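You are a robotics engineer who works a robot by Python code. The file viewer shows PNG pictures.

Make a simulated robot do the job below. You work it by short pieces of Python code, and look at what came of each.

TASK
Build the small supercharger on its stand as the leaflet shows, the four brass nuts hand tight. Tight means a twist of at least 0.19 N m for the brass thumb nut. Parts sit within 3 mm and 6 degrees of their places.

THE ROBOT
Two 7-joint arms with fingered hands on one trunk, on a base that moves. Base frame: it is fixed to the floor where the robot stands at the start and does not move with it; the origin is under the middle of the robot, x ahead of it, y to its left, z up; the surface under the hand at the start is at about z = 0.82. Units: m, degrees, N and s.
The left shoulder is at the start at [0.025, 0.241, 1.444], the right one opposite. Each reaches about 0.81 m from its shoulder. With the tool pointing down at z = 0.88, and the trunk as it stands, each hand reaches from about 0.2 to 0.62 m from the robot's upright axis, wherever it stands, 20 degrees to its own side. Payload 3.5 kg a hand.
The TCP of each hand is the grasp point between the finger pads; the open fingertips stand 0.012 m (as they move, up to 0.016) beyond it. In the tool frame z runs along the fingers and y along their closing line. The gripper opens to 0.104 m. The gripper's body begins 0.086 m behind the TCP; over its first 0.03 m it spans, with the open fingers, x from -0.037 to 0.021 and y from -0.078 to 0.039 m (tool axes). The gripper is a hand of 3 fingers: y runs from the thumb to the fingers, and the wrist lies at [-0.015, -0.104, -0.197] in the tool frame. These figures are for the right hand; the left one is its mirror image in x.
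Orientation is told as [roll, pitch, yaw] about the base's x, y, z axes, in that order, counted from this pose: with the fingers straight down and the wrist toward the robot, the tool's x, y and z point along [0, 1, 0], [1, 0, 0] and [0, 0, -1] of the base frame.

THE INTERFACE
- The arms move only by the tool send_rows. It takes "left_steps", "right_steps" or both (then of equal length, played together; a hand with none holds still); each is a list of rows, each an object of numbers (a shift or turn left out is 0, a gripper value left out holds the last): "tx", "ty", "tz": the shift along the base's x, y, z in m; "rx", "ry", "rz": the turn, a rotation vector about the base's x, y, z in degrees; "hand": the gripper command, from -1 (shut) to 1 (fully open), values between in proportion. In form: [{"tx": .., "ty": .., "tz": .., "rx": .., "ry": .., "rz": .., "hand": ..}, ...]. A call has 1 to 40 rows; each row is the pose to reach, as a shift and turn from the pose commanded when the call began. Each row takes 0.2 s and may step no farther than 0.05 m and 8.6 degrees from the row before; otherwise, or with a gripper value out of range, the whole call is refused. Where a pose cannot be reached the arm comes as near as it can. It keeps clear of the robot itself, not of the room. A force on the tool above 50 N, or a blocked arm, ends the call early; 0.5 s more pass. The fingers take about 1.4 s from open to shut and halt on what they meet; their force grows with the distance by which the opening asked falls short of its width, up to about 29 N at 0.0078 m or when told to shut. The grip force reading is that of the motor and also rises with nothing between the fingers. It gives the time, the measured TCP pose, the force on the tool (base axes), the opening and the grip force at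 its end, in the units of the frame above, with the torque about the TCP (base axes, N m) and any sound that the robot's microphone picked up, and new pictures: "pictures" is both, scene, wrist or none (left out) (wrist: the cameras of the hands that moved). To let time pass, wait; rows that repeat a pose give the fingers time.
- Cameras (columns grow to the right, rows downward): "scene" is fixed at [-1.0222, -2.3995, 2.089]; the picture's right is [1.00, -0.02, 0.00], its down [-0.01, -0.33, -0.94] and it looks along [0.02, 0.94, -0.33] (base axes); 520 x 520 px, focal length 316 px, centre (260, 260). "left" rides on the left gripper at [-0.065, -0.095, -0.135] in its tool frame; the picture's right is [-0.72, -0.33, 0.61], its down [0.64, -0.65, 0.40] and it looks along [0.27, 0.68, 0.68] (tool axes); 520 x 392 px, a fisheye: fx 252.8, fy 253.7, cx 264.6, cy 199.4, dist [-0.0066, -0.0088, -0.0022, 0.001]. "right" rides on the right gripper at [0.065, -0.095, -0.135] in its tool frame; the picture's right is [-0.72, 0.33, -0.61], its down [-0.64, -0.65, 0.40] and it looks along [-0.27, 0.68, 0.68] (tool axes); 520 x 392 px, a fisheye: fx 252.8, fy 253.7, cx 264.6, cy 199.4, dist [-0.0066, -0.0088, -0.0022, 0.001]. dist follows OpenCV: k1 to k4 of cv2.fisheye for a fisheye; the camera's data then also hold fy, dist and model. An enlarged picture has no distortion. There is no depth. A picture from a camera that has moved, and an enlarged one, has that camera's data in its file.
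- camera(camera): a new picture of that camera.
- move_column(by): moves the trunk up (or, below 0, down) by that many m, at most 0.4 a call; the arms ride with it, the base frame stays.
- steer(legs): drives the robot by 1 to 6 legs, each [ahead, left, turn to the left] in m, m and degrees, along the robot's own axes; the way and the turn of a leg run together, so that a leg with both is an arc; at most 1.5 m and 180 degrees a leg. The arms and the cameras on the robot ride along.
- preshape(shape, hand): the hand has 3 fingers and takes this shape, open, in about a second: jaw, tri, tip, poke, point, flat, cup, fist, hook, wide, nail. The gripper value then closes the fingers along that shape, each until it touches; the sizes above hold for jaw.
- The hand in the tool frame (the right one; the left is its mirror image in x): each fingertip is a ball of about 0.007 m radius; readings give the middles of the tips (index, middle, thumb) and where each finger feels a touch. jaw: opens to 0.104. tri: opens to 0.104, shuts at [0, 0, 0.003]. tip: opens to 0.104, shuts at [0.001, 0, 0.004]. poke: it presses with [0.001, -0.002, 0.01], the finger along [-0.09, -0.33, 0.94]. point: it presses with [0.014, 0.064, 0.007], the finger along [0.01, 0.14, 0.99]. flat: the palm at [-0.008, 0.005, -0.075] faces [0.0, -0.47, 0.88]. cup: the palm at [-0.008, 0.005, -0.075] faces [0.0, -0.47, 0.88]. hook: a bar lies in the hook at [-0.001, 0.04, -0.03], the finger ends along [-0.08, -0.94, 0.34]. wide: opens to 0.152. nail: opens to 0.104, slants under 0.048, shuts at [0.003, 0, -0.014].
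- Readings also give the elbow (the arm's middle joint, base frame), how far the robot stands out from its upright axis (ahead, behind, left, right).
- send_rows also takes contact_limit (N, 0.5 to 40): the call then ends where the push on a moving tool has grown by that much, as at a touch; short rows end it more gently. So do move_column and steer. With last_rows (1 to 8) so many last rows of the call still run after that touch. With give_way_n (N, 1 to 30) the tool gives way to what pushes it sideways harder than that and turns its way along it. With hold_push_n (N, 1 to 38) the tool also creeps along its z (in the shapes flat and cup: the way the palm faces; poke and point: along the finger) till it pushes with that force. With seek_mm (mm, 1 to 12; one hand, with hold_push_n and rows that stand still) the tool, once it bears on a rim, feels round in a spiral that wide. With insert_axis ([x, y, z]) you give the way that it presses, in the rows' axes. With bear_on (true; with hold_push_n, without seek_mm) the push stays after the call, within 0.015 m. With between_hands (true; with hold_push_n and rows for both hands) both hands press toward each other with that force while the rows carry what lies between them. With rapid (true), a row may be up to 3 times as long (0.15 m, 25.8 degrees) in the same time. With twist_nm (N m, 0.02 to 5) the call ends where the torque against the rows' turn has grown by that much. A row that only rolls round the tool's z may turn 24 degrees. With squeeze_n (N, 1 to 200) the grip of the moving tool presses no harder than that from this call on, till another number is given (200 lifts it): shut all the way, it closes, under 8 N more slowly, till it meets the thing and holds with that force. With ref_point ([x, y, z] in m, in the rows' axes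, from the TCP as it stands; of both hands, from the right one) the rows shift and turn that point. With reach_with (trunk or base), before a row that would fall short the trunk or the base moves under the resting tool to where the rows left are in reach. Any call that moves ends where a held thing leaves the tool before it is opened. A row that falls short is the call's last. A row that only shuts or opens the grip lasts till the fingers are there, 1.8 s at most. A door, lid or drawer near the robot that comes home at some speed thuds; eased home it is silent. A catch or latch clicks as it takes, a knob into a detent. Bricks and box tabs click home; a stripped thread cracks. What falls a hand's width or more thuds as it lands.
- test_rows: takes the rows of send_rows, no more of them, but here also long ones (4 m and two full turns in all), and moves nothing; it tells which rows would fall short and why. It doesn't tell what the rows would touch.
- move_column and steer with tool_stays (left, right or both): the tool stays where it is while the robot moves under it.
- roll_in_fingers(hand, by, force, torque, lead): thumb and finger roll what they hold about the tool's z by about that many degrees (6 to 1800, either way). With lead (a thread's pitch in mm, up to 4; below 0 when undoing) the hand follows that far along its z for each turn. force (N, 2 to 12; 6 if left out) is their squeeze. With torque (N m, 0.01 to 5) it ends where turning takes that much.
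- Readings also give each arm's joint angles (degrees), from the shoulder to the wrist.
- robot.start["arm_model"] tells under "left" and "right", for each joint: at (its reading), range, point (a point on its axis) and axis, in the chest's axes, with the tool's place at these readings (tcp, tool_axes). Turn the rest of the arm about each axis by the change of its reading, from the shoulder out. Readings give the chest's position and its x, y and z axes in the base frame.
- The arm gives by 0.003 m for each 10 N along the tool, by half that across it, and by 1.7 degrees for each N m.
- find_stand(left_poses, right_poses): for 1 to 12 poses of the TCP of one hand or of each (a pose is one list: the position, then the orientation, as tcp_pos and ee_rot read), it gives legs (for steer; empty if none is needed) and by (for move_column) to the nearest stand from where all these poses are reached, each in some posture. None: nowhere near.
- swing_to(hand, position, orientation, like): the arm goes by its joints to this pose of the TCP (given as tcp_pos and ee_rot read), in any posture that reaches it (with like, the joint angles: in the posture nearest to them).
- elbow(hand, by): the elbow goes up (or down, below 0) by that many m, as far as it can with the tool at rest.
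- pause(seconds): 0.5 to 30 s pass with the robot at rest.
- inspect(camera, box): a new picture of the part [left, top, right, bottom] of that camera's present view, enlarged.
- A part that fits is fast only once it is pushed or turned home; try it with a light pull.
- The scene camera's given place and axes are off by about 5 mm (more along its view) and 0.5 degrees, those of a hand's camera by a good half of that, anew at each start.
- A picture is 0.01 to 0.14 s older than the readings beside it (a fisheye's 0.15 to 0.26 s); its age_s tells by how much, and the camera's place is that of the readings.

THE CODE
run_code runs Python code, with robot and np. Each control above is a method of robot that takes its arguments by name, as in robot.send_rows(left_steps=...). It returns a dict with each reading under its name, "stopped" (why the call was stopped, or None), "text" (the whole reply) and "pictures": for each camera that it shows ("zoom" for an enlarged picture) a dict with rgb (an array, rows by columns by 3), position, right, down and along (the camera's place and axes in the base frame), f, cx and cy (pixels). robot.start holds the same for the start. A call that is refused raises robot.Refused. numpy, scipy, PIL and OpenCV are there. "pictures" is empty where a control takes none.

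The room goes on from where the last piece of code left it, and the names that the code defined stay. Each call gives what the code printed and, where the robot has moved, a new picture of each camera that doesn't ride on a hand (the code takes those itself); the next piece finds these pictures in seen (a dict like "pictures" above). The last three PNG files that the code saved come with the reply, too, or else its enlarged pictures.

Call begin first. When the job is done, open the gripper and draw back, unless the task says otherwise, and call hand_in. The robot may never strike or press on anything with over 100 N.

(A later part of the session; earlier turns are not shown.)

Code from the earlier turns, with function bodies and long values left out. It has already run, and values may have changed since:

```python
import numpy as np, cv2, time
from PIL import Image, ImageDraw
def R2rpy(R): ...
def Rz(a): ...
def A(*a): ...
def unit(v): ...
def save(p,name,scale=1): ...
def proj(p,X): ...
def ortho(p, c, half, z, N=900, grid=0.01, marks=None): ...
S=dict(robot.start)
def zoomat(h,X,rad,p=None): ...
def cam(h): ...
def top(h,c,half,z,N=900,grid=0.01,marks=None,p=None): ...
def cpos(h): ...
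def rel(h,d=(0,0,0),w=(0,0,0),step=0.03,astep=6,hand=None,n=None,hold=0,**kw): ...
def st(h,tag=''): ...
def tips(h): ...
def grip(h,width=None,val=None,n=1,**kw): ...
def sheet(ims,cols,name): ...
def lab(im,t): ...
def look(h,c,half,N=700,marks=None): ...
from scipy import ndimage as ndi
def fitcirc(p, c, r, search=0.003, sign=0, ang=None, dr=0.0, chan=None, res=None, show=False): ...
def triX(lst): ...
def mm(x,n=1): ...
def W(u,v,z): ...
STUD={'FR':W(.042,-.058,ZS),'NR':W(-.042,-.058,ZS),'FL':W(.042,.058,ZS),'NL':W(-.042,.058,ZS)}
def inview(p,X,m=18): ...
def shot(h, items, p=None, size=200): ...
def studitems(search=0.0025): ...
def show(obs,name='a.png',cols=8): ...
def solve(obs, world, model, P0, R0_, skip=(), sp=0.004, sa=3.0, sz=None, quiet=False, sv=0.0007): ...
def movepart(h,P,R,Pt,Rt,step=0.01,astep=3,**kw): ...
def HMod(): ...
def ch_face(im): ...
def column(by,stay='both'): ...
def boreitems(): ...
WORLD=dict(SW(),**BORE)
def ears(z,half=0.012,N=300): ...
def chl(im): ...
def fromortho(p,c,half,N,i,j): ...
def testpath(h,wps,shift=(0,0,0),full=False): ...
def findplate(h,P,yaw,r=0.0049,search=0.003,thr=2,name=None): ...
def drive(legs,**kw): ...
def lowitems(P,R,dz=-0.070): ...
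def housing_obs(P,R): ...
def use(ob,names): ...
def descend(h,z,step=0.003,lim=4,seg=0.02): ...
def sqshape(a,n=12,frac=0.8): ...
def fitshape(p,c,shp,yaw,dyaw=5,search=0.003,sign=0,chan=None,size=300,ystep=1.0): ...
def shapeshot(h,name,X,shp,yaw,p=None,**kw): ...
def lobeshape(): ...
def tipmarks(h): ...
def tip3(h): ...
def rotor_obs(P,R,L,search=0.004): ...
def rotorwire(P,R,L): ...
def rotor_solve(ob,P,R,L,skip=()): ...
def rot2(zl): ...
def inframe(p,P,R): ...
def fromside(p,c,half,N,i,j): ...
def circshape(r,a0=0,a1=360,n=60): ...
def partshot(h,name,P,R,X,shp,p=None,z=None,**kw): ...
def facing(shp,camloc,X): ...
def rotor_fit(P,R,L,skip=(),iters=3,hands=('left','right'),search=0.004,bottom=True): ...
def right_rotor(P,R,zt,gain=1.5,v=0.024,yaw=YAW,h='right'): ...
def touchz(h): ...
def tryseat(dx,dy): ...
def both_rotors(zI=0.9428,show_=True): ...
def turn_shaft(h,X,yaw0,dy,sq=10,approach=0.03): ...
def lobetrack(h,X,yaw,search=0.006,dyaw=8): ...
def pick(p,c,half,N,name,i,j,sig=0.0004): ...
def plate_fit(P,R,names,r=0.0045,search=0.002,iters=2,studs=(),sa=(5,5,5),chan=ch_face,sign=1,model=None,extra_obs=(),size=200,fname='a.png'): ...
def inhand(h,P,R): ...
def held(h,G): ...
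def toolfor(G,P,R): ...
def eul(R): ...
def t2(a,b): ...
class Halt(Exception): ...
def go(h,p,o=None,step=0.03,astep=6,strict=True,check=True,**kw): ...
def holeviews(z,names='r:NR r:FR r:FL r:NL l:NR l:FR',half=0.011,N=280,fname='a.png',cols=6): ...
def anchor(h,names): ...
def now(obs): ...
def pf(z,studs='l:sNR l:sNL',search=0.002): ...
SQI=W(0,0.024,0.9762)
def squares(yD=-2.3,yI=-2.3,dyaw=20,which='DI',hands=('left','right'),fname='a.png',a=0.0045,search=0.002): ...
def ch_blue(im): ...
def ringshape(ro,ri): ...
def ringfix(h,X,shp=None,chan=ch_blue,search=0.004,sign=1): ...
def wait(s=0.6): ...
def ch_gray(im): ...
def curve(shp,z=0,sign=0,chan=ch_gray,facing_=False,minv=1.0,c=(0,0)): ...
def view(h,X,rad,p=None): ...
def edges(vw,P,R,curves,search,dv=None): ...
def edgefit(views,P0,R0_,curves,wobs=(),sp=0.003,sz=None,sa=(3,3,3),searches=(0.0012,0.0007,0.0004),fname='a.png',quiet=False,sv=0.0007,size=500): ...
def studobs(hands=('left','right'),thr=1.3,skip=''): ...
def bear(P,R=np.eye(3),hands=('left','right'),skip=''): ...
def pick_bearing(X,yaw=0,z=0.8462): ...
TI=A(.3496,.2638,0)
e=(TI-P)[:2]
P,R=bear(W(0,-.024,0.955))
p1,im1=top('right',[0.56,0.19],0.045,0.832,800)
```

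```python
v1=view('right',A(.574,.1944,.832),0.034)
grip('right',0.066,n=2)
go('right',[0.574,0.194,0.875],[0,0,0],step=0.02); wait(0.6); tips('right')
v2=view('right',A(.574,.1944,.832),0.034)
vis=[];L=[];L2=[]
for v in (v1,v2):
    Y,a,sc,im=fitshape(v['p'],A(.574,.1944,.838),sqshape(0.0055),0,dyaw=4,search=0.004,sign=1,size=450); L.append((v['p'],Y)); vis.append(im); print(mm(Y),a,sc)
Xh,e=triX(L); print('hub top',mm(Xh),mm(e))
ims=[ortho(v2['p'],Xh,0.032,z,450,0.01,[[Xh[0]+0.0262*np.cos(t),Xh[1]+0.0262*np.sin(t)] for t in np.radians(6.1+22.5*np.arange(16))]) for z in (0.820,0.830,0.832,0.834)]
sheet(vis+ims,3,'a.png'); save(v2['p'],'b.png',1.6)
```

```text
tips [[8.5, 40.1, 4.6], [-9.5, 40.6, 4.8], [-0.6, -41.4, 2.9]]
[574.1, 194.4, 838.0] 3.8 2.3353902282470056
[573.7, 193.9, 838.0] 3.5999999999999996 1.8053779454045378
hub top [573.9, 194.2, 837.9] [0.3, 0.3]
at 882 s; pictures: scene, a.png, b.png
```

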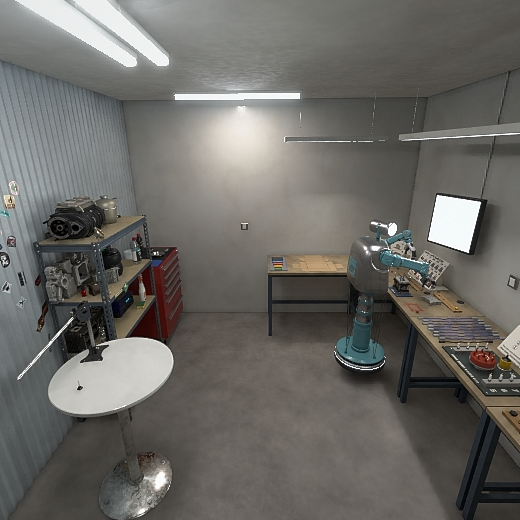

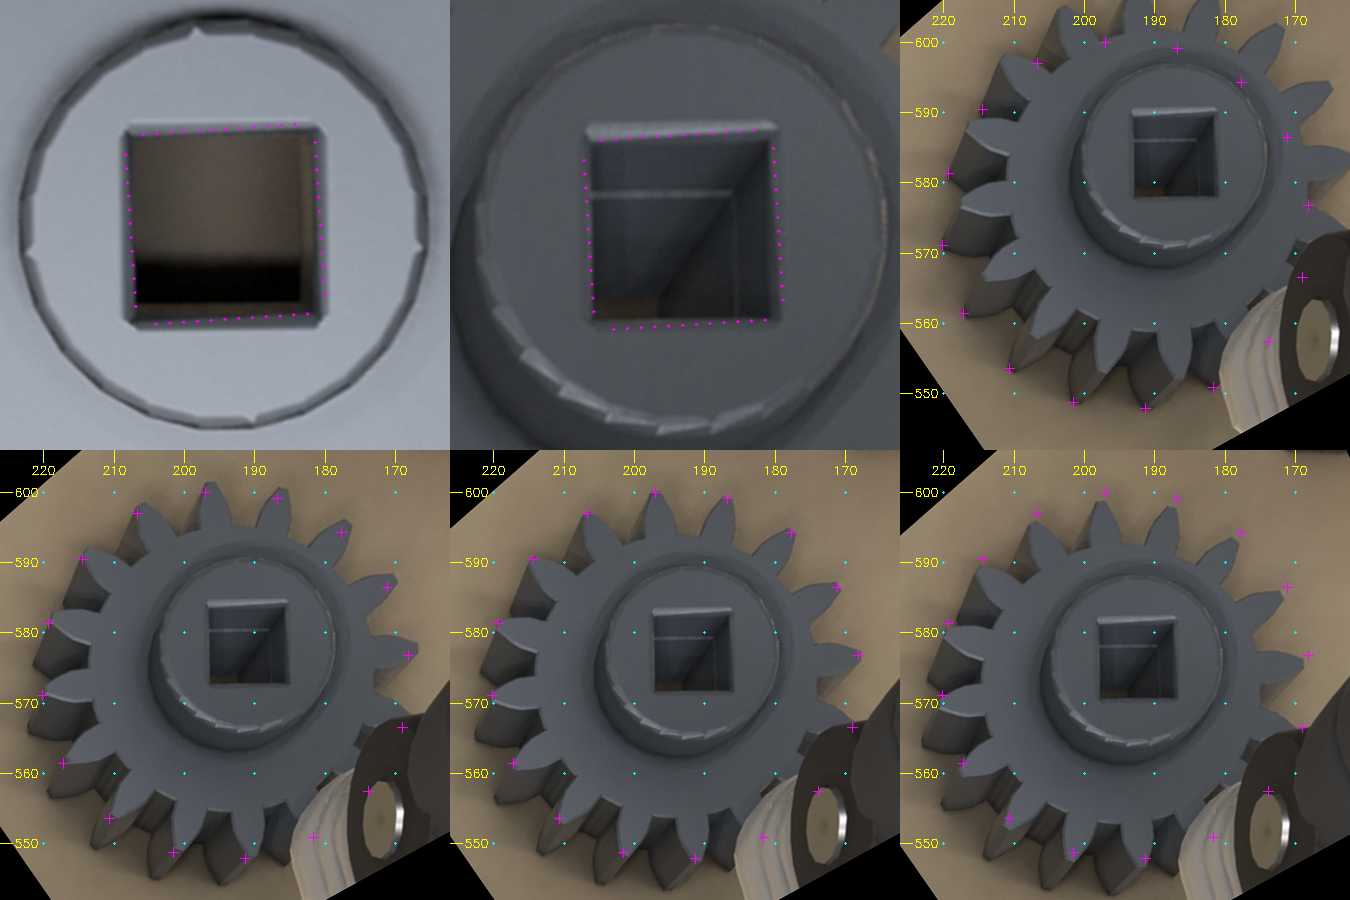

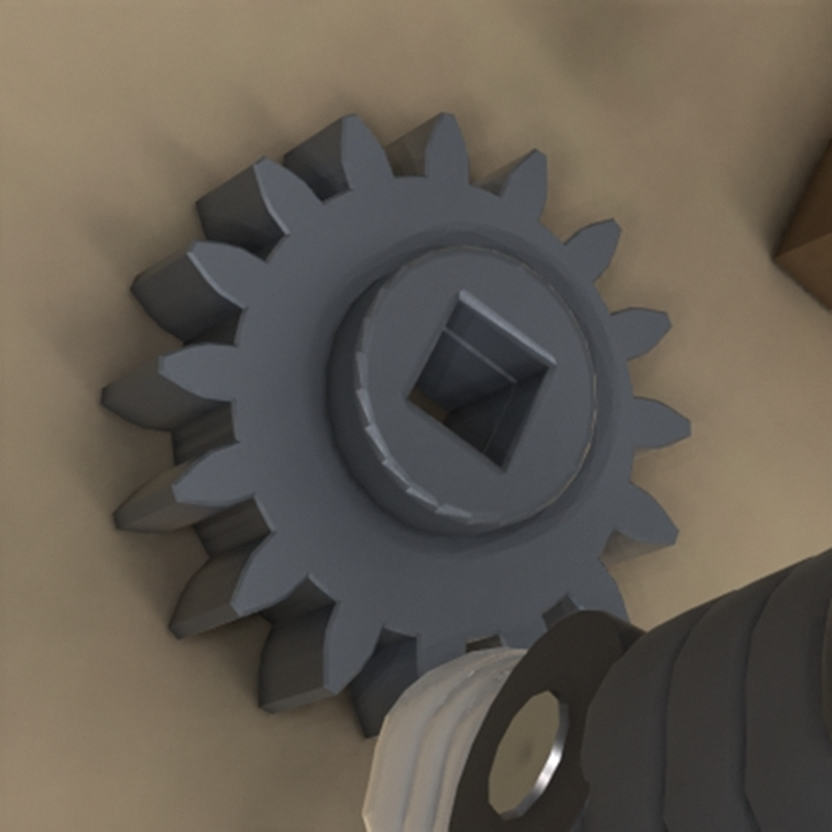

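```python
cen=A(.574,.1944,.832); N=1200; half=0.03
im=ortho(v1['p'],cen,half,0.832,N,0).astype(np.float32); g=im[...,2]-im[...,0]*0.6
gg=im.mean(-1); s_=2*half/N
def samp(img,x,y): return ndi.map_coordinates(img,[(half-x)/s_,(half-y)/s_],order=1)
prof=[]
for r in np.arange(0.0206,0.0262,0.0006):
    w=np.arange(-0.004,0.004,0.00002); acc=0
    for k in range(16):
        a=np.radians(6.1+22.5*k); acc=acc+samp(g,r*np.cos(a)-w*np.sin(a),r*np.sin(a)+w*np.cos(a))
    d=np.gradient(ndi.gaussian_filter1d(acc,4)); prof.append((r,w[d.argmax()],w[d.argmin()]))
print(mm(prof,2))
rr=np.arange(0.018,0.022,0.00002); acc=sum(samp(g,rr*np.cos(np.radians(6.1+11.25+22.5*k)),rr*np.sin(np.radians(6.1+11.25+22.5*k))) for k in range(16)); print('root',rr[np.gradient(ndi.gaussian_filter1d(acc,4)).argmin()])
prof=np.array(prof); TW=np.c_[prof[:,0],(prof[:,2]-prof[:,1])/2]
def gearshape():
    P=[];Nn=[]; dw=np.gradient(np.polyval(np.polyfit(TW[:,0],TW[:,1],2),TW[:,0]),TW[:,0]); ww=np.polyval(np.polyfit(TW[:,0],TW[:,1],2),TW[:,0])
    for k in range(16):
        R=Rz(5.625+22.5*k)[:2,:2]
        for i in (1,3,5,7):
            for sg in(1,-1): P.append(R@A(TW[i,0],sg*ww[i])); Nn.append(R@unit([-dw[i],sg]))
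        R=Rz(5.625+11.25+22.5*k)[:2,:2]
        for t in(-0.0007,0.0007): P.append(R@A(0.0198,t)); Nn.append(R@A(1,0))
    return np.array(P),np.array(Nn)
GSH=gearshape()
def ch_br(im): f=im.astype(np.float32); return f[...,2]*1.3-f[...,0]*0.6
GCUR=[curve(GSH,0,0,ch_br,minv=0.7)]
P,R=edgefit([v1,v2],cen,Rz(0.5),GCUR,searches=(0.001,0.0006,0.0004),size=700,ss=0.005)
```

```text
[[20.6, -2.06, 2.16], [21.2, -2.04, 2.14], [21.8, -2.0, 2.12], [22.4, -1.98, 2.1], [23.0, -1.82, 1.94], [23.6, -1.64, 1.76], [24.2, -1.4, 1.54], [24.8, -1.12, 1.26], [25.4, -0.84, 0.98], [26.0, -0.58, 0.7]]
root 0.01993999999999992
  edgefit [573.3, 194.69, 833.39] [0.13, -0.29, 0.74] sc 0.001 n [160, 151] med 0.03 verr [('r', [-0.7, 0.2, 0.6]), ('r', [0.8, -0.2, -0.8])] studs []
at 882 s; pictures: a.png
```

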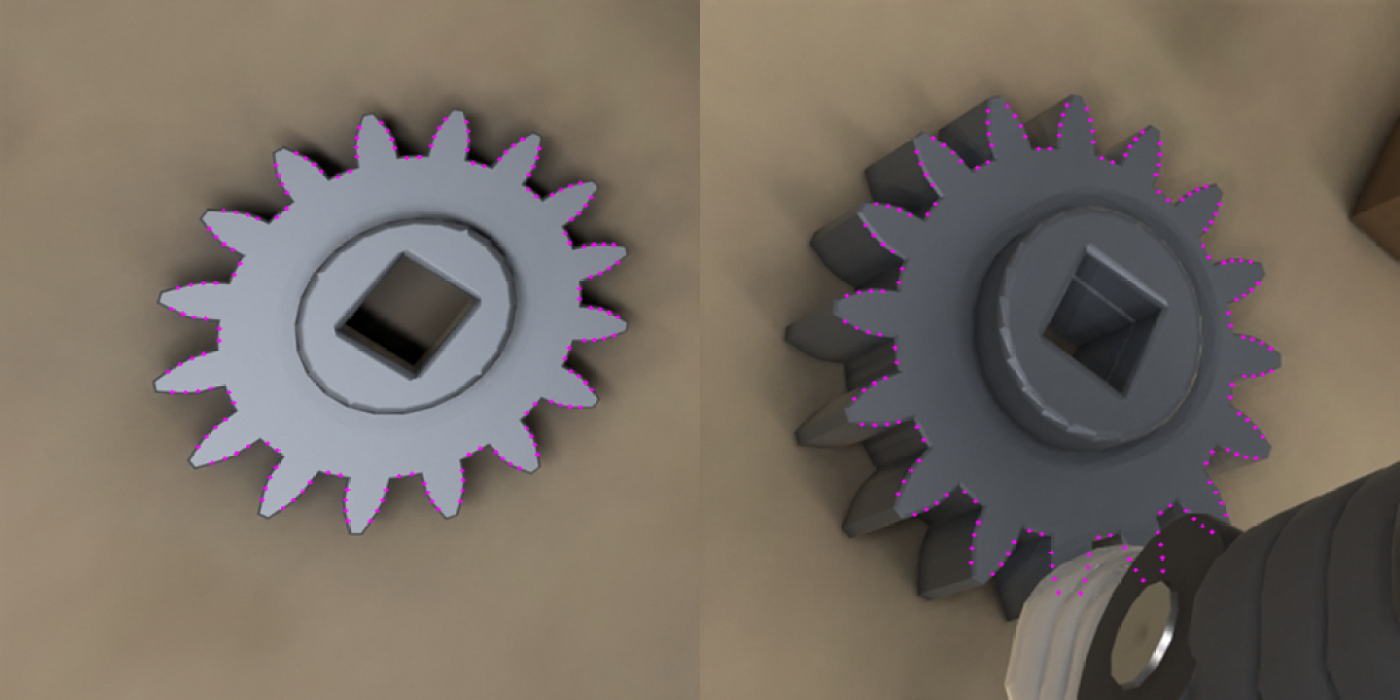

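```python
def gearfit(P,R,hands=('right',),studs=False,searches=(0.0012,0.0007,0.0004),fname='a.png',**kw):
    so=studobs(hands) if studs else []
    return edgefit([view(h,P,0.034) for h in hands],P,R,GCUR,so,searches=searches,size=600,ss=0.003,fname=fname,**kw)
def gearfind(h,P,yaw,dyaw=11.25,search=0.003):
    o=shapeshot(h,'g',P,GSH,yaw,dyaw=dyaw,search=search,ystep=1.5,chan=ch_br); print('  gearfind',mm(o['Y']),round(float(o['yaw']),1),round(float(o['sc']),2)); return o['Y'],Rz(o['yaw'])
GP=A(.5738,.1944,.832); hy=0.7-5.625
go('right',[GP[0],GP[1],0.85],[0,0,hy],step=0.008); wait(0.5)
P,R=gearfit(GP,Rz(0.7),sz=0.0002,sa=(0.2,0.2,3))
go('right',[P[0],P[1],0.838],step=0.004,contact_limit=3)
go('right',[P[0],P[1],0.8315],step=0.002,contact_limit=2.5,strict=False); wait(0.5); st('right'); print(mm(touchz('right')))
grip('right',0.040,n=3,squeeze_n=8); st('right'); tips('right'); print(mm(touchz('right')))
a=look('right',GP,0.045,600,tip3('right'))[1]
rel('right',[0,0,0.012],step=0.004); wait(0.8); st('right'); tips('right'); print(mm(touchz('right')),S['right_mean force'])
b=look('right',GP+A(0,0,0.012),0.045,600,tip3('right'))[1]; sheet([a,b],2,'b.png')
P,R=gearfind('right',GP+A(0,0,0.011),0.7); P,R=gearfit(P,R); G=inhand('right',P,R); print(mm(G[0]))
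```

```text
edgefit [572.95, 195.45, 832.05] [0.05, -0.06, 0.77] sc 0.002 n [152] med 0.06 verr [('r', [0.0, -0.1, -1.6])] studs []
!! go right err [-0.001   0.0008 -0.0003] [0. 0. 0.] stopped in row 4 (right hand): the force on the tool changed by as much as was asked; the commanded pose now lies on the row's line, as far along as the tool got
   > right_touch: [-, [-0.0126, 0.0406, 0.0118], -]
   > right joints allow a turn about the tool's z of: [30.0, -50.0]
   > stopped in row 4 (right hand): the force on the tool changed by as much as was asked; the commanded pose now lies on the row's line, as far along as the tool got
 right t=886.7 p [574.0, 194.7, 831.8] cmd [574.0, 194.7, 831.8] rpy [-0.4, 0.1, -4.9] F [-0.3, 0.1, 0.5] M [-0.02, -0.03, 0.05] w 0.0656 gf 0.1 STOP:stopped in row 4 (right hand): the force on the tool changed by as much as was asked; the commanded pose now lies on the row's line, as far along as the tool got
 right t=887.2 p [574.2, 194.6, 831.8] cmd [574.0, 194.7, 831.8] rpy [-0.4, 0.1, -4.9] F [0.5, -0.1, 0.8] M [0.03, 0.02, -0.03] w 0.0656 gf 0.0 
[]
 right t=888.5 p [574.1, 194.8, 831.8] cmd [574.0, 194.7, 831.8] rpy [-0.3, 0.1, -5.0] F [-0.3, 1.1, -0.4] M [0.01, 0.01, -0.02] w 0.0452 gf 7.9 
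   tips [[9.0, 29.7, 3.8], [-9.0, 31.1, 4.1], [-0.2, -29.8, 3.0]]
[[5.8, 25.8, 4.5], [-8.1, 26.2, 3.9], [-0.1, -25.2, 2.3]]
 right t=890.3 p [573.9, 194.8, 844.1] cmd [574.0, 194.6, 844.0] rpy [-0.4, 0.0, -5.0] F [-0.6, -0.6, -1.5] M [-0.02, -0.03, -0.02] w 0.0439 gf 8.1 
   tips [[9.0, 28.5, 4.7], [-9.0, 31.1, 4.1], [-0.2, -29.8, 3.0]]
[[6.9, 24.7, 4.0], [-8.0, 26.7, 4.6], [0.8, -26.7, 2.4]] [-0.05, 0.16, -1.49]
  gearfind [575.1, 194.0, 843.0] -1.9 1.31
  edgefit [572.72, 195.59, 845.96] [0.71, -0.22, -1.81] sc -0.000 n [119] med 0.08 verr [('r', [0.1, -0.1, -0.1])] studs []
[0.8, -1.4, -1.9]
at 890 s; pictures: scene, b.png, a.png
```

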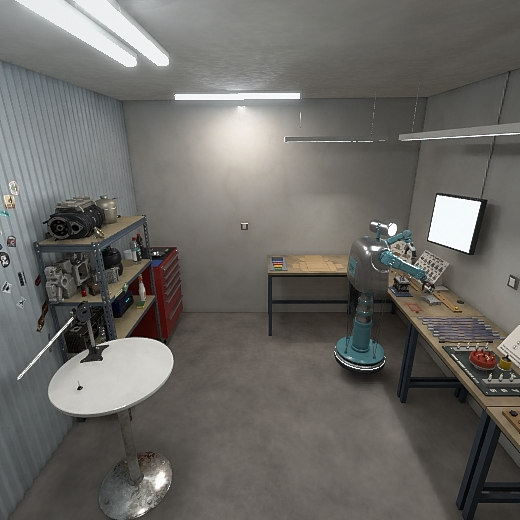

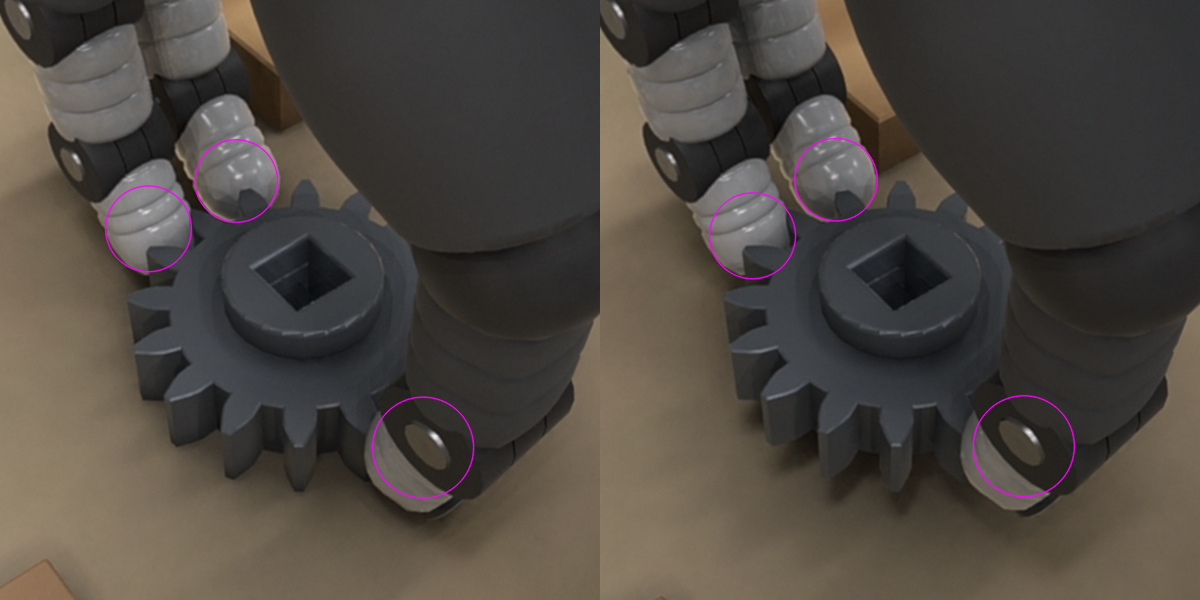

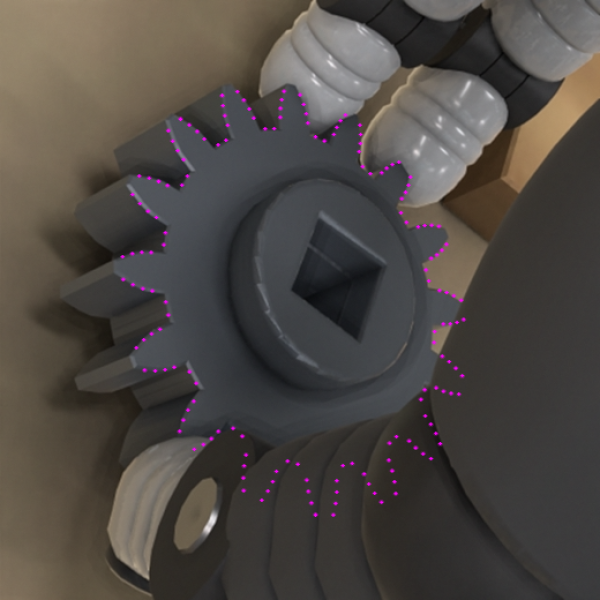

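```python
yI=-9.6; TI=A(.3495,.2638,0)
Tp,To=toolfor(G,A(TI[0],TI[1],1.06),Rz(yI)); print(mm(Tp),R2rpy(To))
go('right',[0.57,0.2,0.93],step=0.02); go('right',[0.50,0.25,1.06],To,step=0.03); go('right',Tp,To,step=0.025)
go('right',Tp-A(0,0,0.064),step=0.005,contact_limit=3); wait(0.5); st('right')
P,R=held('right',G); P,R=gearfind('right',P,yI,dyaw=5); P,R=gearfit(P,R,('left','right'),True); print('off',mm(P-TI))
sheet([look('left',SQI+A(0,0,0.01),0.05,600)[1],look('right',SQI+A(0,0,0.01),0.05,600)[1]],2,'b.png')
```

```text
[350.6, 262.7, 1058.1] [ -1.12570399   0.22516524 -12.79476493]
 right t=899.5 p [349.7, 263.6, 992.8] cmd [350.5, 262.8, 993.9] rpy [-1.0, 0.2, -12.6] F [-0.1, -0.8, -1.7] M [0.01, -0.02, -0.03] w 0.0441 gf 7.9 
  gearfind [348.4, 263.8, 995.8] -9.2 1.5
  edgefit [349.28, 262.64, 994.56] [0.69, 0.5, -9.2] sc 0.006 n [67, 118] med 0.09 verr [('l', [-0.5, -0.5, -0.3]), ('r', [-0.1, -0.0, 0.5])] studs [0.7, 0.7, 0.3, 0.7]
off [-0.2, -1.2, 994.6]
at 900 s; pictures: scene, a.png, b.png
```

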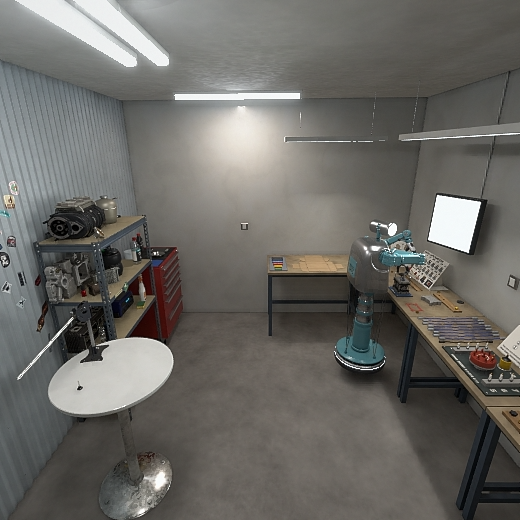

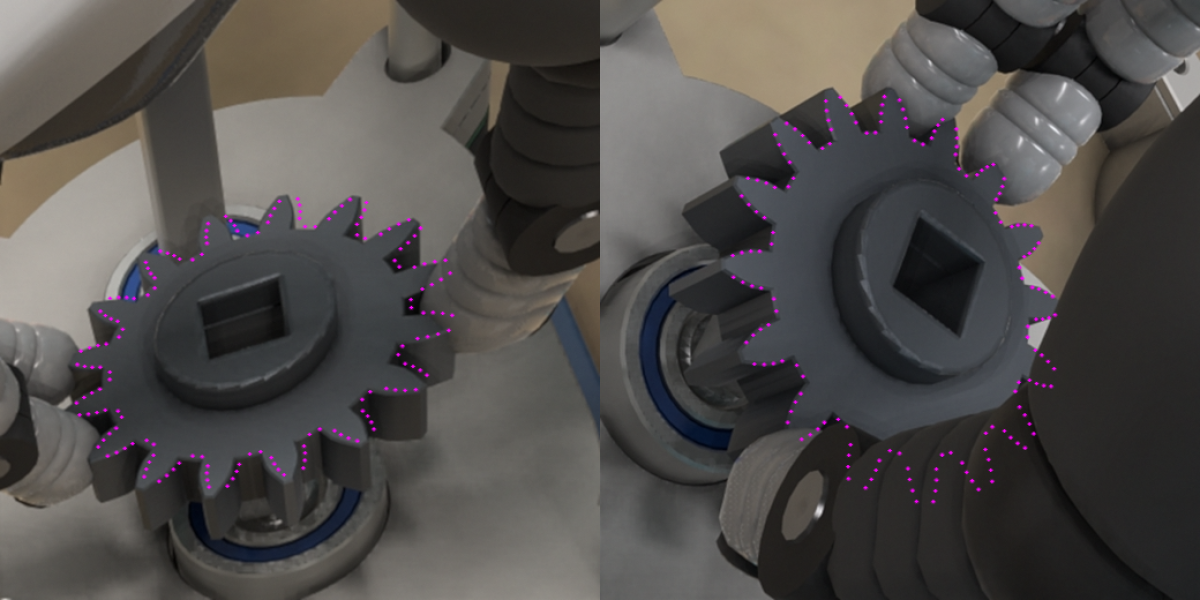

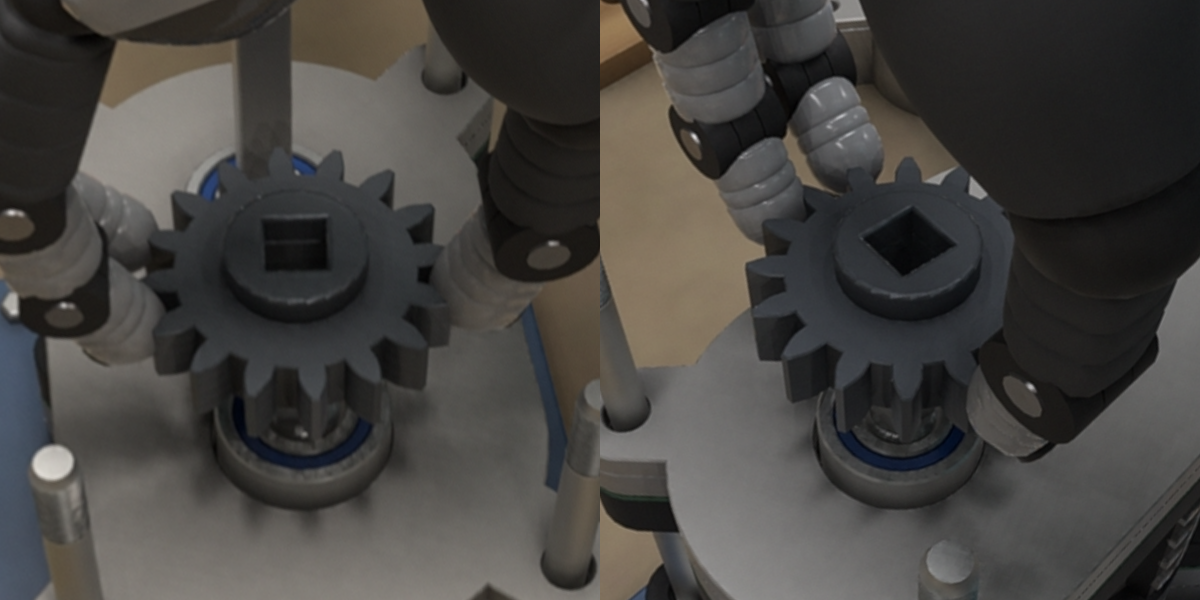

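```python
def ch_log(im): return np.log(im.astype(np.float32).mean(-1)+15)*60
GCUR=[curve(GSH,0,0,ch_log,minv=0.5)]
def gear2(P,yaw,dyaw=4,search=0.003,hands=('left','right'),R=None):
    so=studobs(hands); ob=[shapeshot(h,'g',P,GSH,yaw,dyaw=dyaw,search=search,ystep=1.0,chan=ch_log) for h in hands]
    P1,_=solve(so+ob,WORLD,{'g':A(0,0,0)},P,np.eye(3),quiet=True,sz=0.002); y=np.mean([o['yaw'] for o in ob]); print('  coarse',mm(P1),[(round(float(o['yaw']),1),round(float(o['sc']),2)) for o in ob])
    return edgefit([dict(h=o['h'],p=o['p'],t=o['t'],ch={}) for o in ob],P1,Rz(y),GCUR,so,searches=(0.0008,0.0006,0.0004,0.0003),size=700,ss=0.005)
P,R=gear2(P,-9.2); print('off',mm(P-TI))
```

```text
coarse [350.1, 261.8, 993.2] [(-9.0, 1.83), (-9.4, 1.54)]
  edgefit [349.98, 261.82, 993.19] [-0.05, 0.38, -9.29] sc 0.005 n [156, 128] med 0.06 verr [('l', [-0.2, -0.1, 0.3]), ('r', [0.4, -0.7, -0.6])] studs [0.5, 0.7, 0.8]
off [0.5, -2.0, 993.2]
at 900 s; pictures: a.png
```

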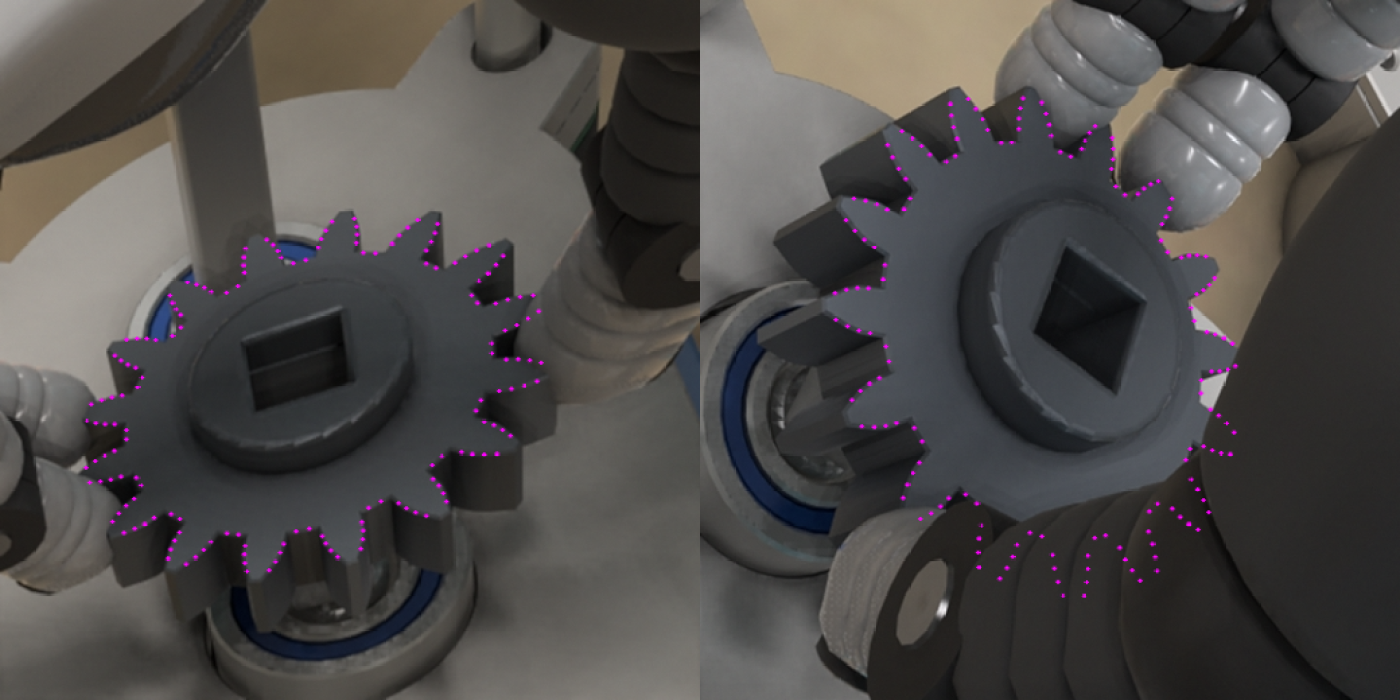

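```python
GSH=(GSH[0]*1.005,GSH[1]); GCUR=[curve(GSH,0,0,ch_log,minv=0.5)]
movepart('right',P,R,A(TI[0],TI[1],0.992),Rz(yI),n=1); wait(0.5); st('right')
P,R=gear2(A(TI[0],TI[1],0.992),yI,search=0.002); print('off',mm(P-TI))
e=(TI-P)[:2]
if np.linalg.norm(e)<0.001:
    rel('right',[e[0],e[1],0],n=1); rel('right',[0,0,-0.010],step=0.001,contact_limit=2); st('right'); wait(0.5); st('right')
    P,R=gear2(A(TI[0],TI[1],cpos('right')[2]),yI,search=0.003); print('off',mm(P-TI))
```

```text
right t=900.7 p [350.9, 265.0, 992.8] cmd [350.0, 264.8, 992.7] rpy [-0.9, -0.2, -13.3] F [-0.9, -0.5, -1.8] M [0.01, -0.01, 0.02] w 0.0441 gf 8.4 
  coarse [350.3, 263.9, 992.9] [(-9.8, 1.83), (-10.0, 1.47)]
  edgefit [350.52, 264.79, 994.13] [0.28, 0.3, -9.86] sc 0.003 n [156, 129] med 0.05 verr [('l', [-0.2, -0.1, -0.0]), ('r', [0.9, -0.2, 0.2])] studs [0.4, 0.2]
off [1.0, 1.0, 994.1]
at 901 s; pictures: scene, a.png
```

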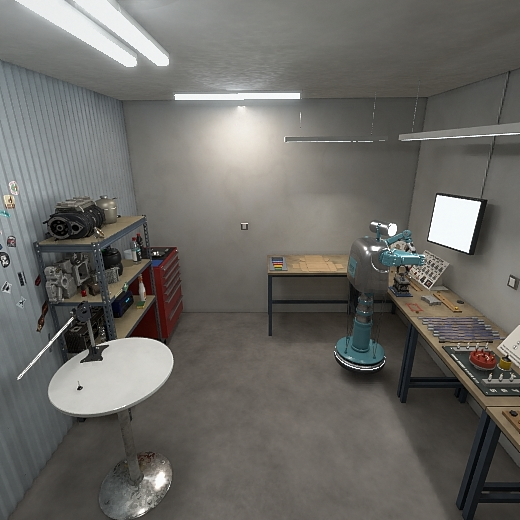

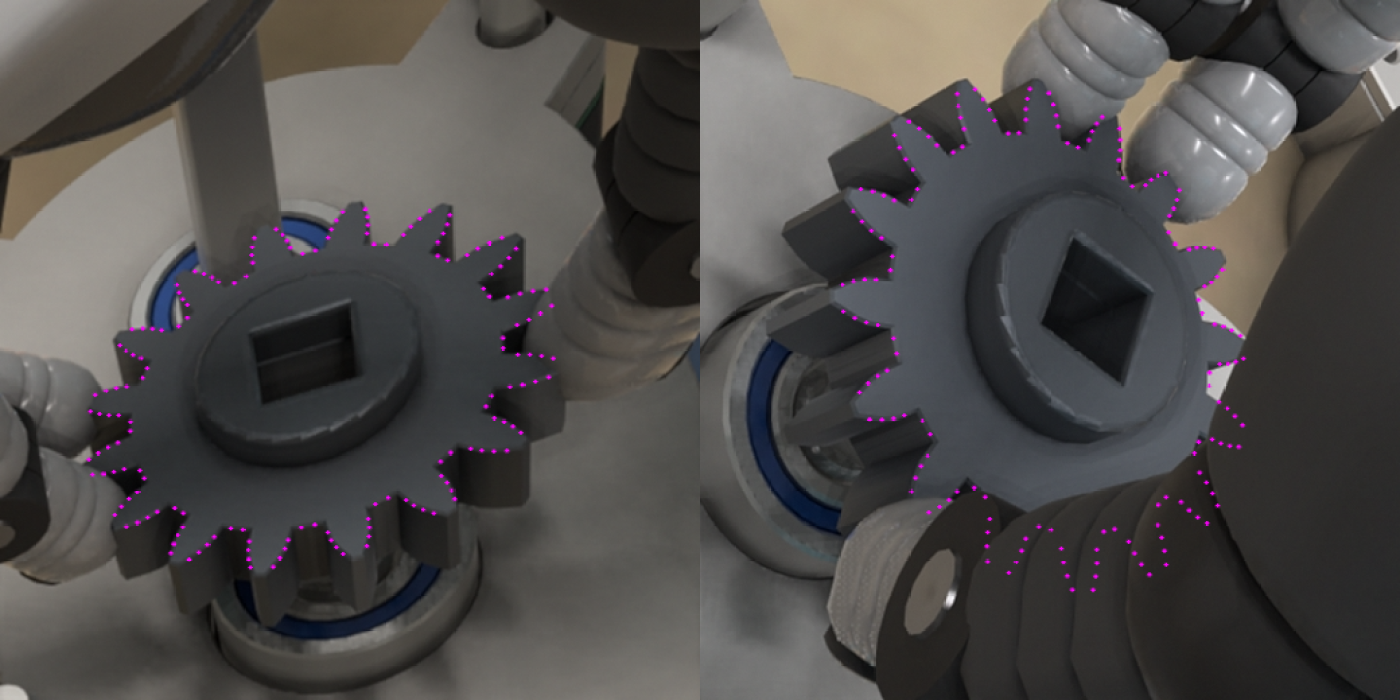

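```python
so=[o for h in ('left','right') for o in shot(h,studitems())]; show(so,'b.png')
sheet([cam('left')['rgb'],cam('right')['rgb']],2,'c.png')
```

```text
at 901 s; pictures: b.png, c.png
```

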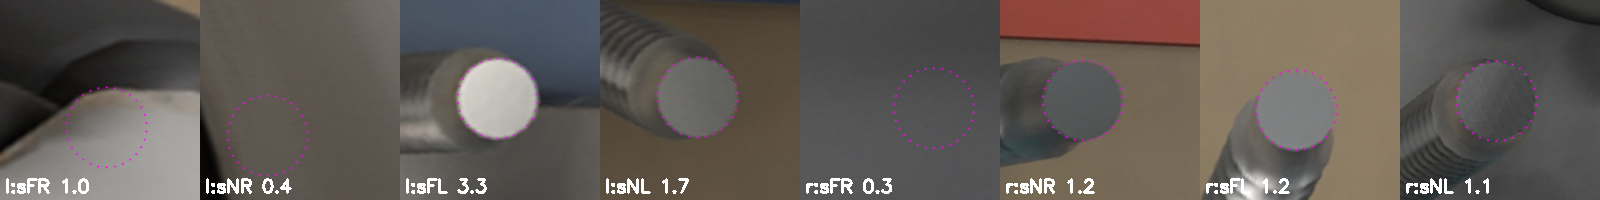

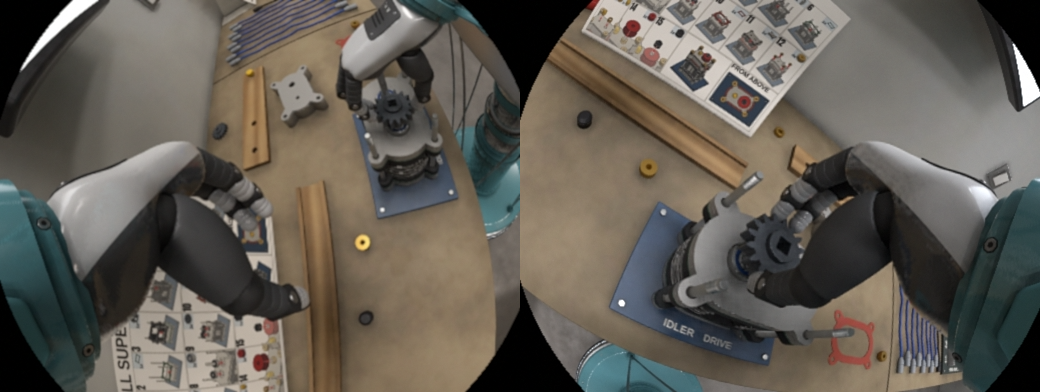

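```python
def ch_chroma(im): f=im.astype(np.float32)+8; return (f[...,0]-f[...,2])/f.sum(-1)*500
VIS='l:sFL l:sNL r:sNR r:sFL r:sNL'
def studobs(hands=('left','right'),thr=1.0,skip='',vis=None):
    out=[]; vis=(vis or VIS).split()
    for h in hands:
        p=cam(h)
        for k,X in STUD.items():
            if h[0]+':s'+k not in vis or h[0]+':s'+k in skip.split() or not inview(p,X): continue
            z=zoomat(h,X,0.016,p); c=[fitcirc(z,X,0.003,0.0025,0,None,0,ch) for ch in (None,ch_chroma)]; Y,rr,sc,v=max(c,key=lambda a:a[2])
            if sc>thr: out.append(dict(name='s'+k,h=h,p=z,Y=Y,sc=sc,uv=proj(z,Y),vis=lab(cv2.resize(v,(200,200),interpolation=cv2.INTER_AREA),'%s:%s %.1f'%(h[0],k,sc)),t=S['time']))
    if out: show(out,'studs.png')
    return out
P,R=gear2(A(TI[0],TI[1],0.993),yI,search=0.002); print('off',mm(P-TI))
```

```text
coarse [350.4, 264.1, 993.3] [(-9.8, 1.88), (-10.0, 1.52)]
  edgefit [350.28, 264.21, 993.46] [0.06, 0.02, -9.88] sc 0.004 n [159, 126] med 0.05 verr [('l', [-0.2, 0.2, 0.5]), ('r', [-0.0, -0.1, 0.8])] studs [0.3, 0.7, 0.9, 0.7, 0.9]
off [0.8, 0.4, 993.5]
at 901 s; pictures: studs.png, a.png
```

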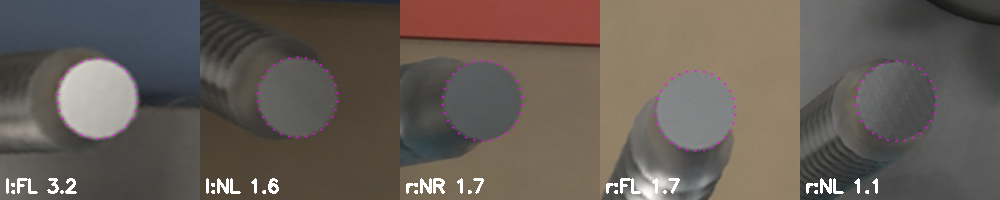

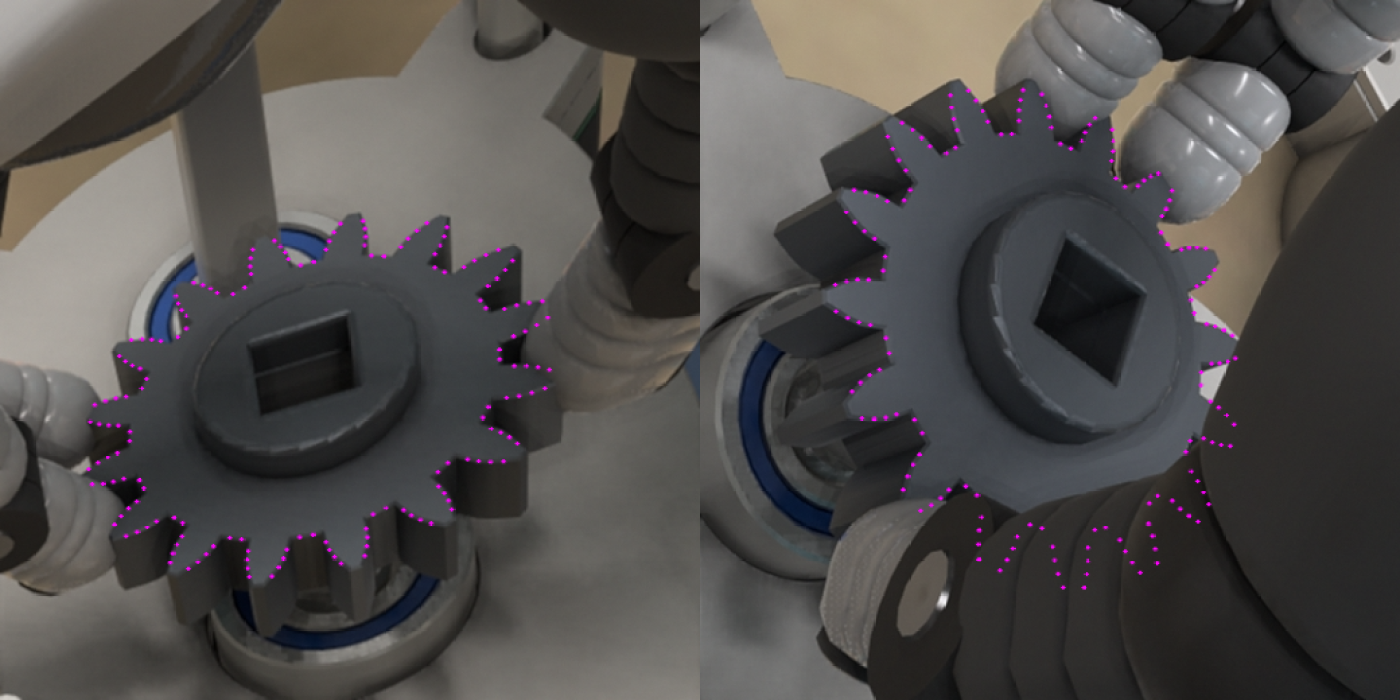

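```python
rel('right',[-0.0008,-0.0004,-0.002],n=2,contact_limit=2); wait(0.5); st('right')
P,R=gear2(A(TI[0],TI[1],0.9915),yI,search=0.002); print('off',mm(P-TI))
e=(TI-P)[:2]
if np.linalg.norm(e)<0.0008:
    rel('right',[e[0],e[1],0],n=1); rel('right',[0,0,-0.009],step=0.001,contact_limit=2); st('right'); wait(0.5); st('right')
    P,R=gear2(A(TI[0],TI[1],cpos('right')[2]),yI,search=0.003); print('off',mm(P-TI))
```

```text
right t=902.1 p [348.6, 265.5, 990.9] cmd [349.2, 264.4, 990.7] rpy [-1.0, -0.2, -13.3] F [0.2, -0.2, -1.9] M [-0.01, -0.02, -0.01] w 0.0441 gf 8.0 
  coarse [349.1, 264.1, 990.6] [(-9.8, 1.91), (-9.8, 1.54)]
  edgefit [349.05, 264.21, 990.83] [0.1, -0.14, -9.83] sc 0.004 n [158, 126] med 0.06 verr [('l', [-0.2, 0.2, 0.6]), ('r', [0.3, 0.1, 0.2])] studs [0.3, 1.0, 1.0, 0.8, 0.7]
off [-0.4, 0.4, 990.8]
 right t=904.8 p [349.7, 264.8, 982.8] cmd [349.7, 264.1, 981.8] rpy [-1.0, -0.2, -13.3] F [-0.6, 0.2, -2.5] M [-0.01, 0.05, -0.01] w 0.0441 gf 8.8 
 right t=905.3 p [349.7, 264.9, 982.6] cmd [349.7, 264.1, 981.8] rpy [-1.0, -0.2, -13.3] F [-0.1, -0.3, -2.2] M [-0.01, -0.01, -0.01] w 0.0441 gf 8.1 
  coarse [350.5, 263.8, 981.7] [(-10.0, 1.88), (-10.2, 1.56)]
  edgefit [350.41, 263.78, 981.87] [0.15, -0.03, -10.05] sc 0.003 n [159, 125] med 0.06 verr [('l', [-0.3, 0.0, 0.5]), ('r', [0.9, 0.0, 0.1])] studs [0.3, 0.5, 0.4, 0.6, 0.6]
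off [0.9, -0.0, 981.9]
at 905 s; pictures: scene, studs.png, a.png
```

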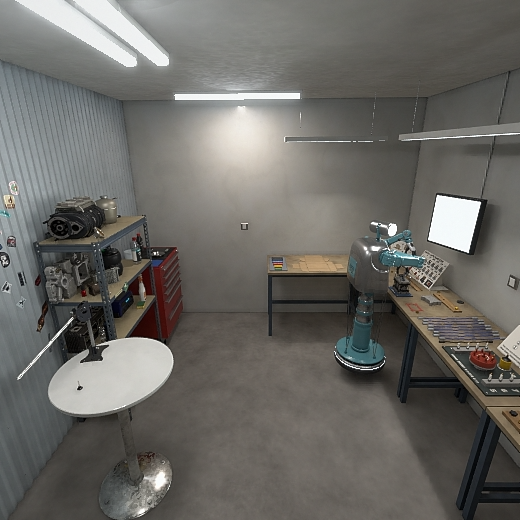

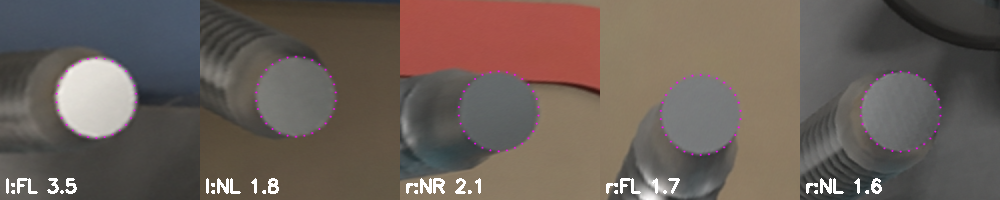

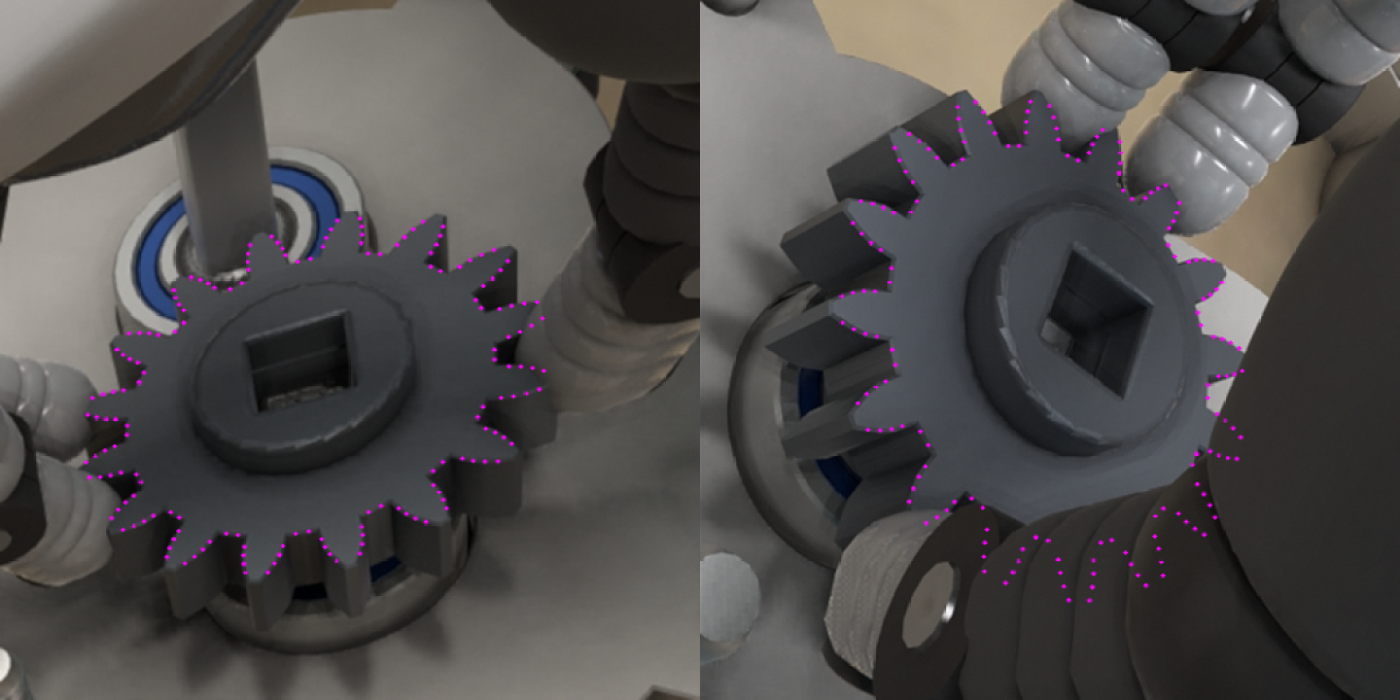

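```python
rel('right',[-0.0005,0,-0.010],step=0.002,contact_limit=2); st('right')
def turnabout(h,c,dy,astep=2,**kw):
    t=cpos(h); d=np.array(c)+Rz(dy)@(t-np.array(c))-t; d[2]=0
    return rel(h,d,[0,0,dy],astep=astep,**kw)
turnabout('right',TI,11.5,twist_nm=0.2); wait(0.5); st('right')
P,R=gear2(A(TI[0],TI[1],0.972),1.5,search=0.003,dyaw=6); print('off',mm(P-TI))
ims=[top(h,SQI,0.012,SQI[2],500,0.005)[1] for h in('left','right')]; sheet(ims,2,'b.png')
```

```text
right t=906.8 p [349.0, 264.8, 971.6] cmd [349.1, 264.2, 971.8] rpy [-0.9, -0.2, -13.3] F [0.3, -0.6, -1.9] M [0.0, -0.01, -0.06] w 0.0441 gf 8.5 
 right t=909.0 p [349.7, 264.3, 971.3] cmd [349.1, 264.1, 971.7] rpy [-1.1, -0.2, -1.7] F [0.4, 0.8, -1.3] M [0.03, 0.01, -0.05] w 0.0431 gf 8.3 
  coarse [349.4, 263.5, 971.4] [(1.5, 1.97), (1.7, 1.56)]
  edgefit [349.31, 263.64, 971.63] [-0.51, -0.16, 1.57] sc 0.003 n [157, 120] med 0.06 verr [('l', [-0.2, 0.2, 0.6]), ('r', [0.3, 0.1, 0.7])] studs [0.2, 0.9, 0.9, 0.7, 0.6]
off [-0.2, -0.2, 971.6]
at 909 s; pictures: scene, studs.png, a.png, b.png
```

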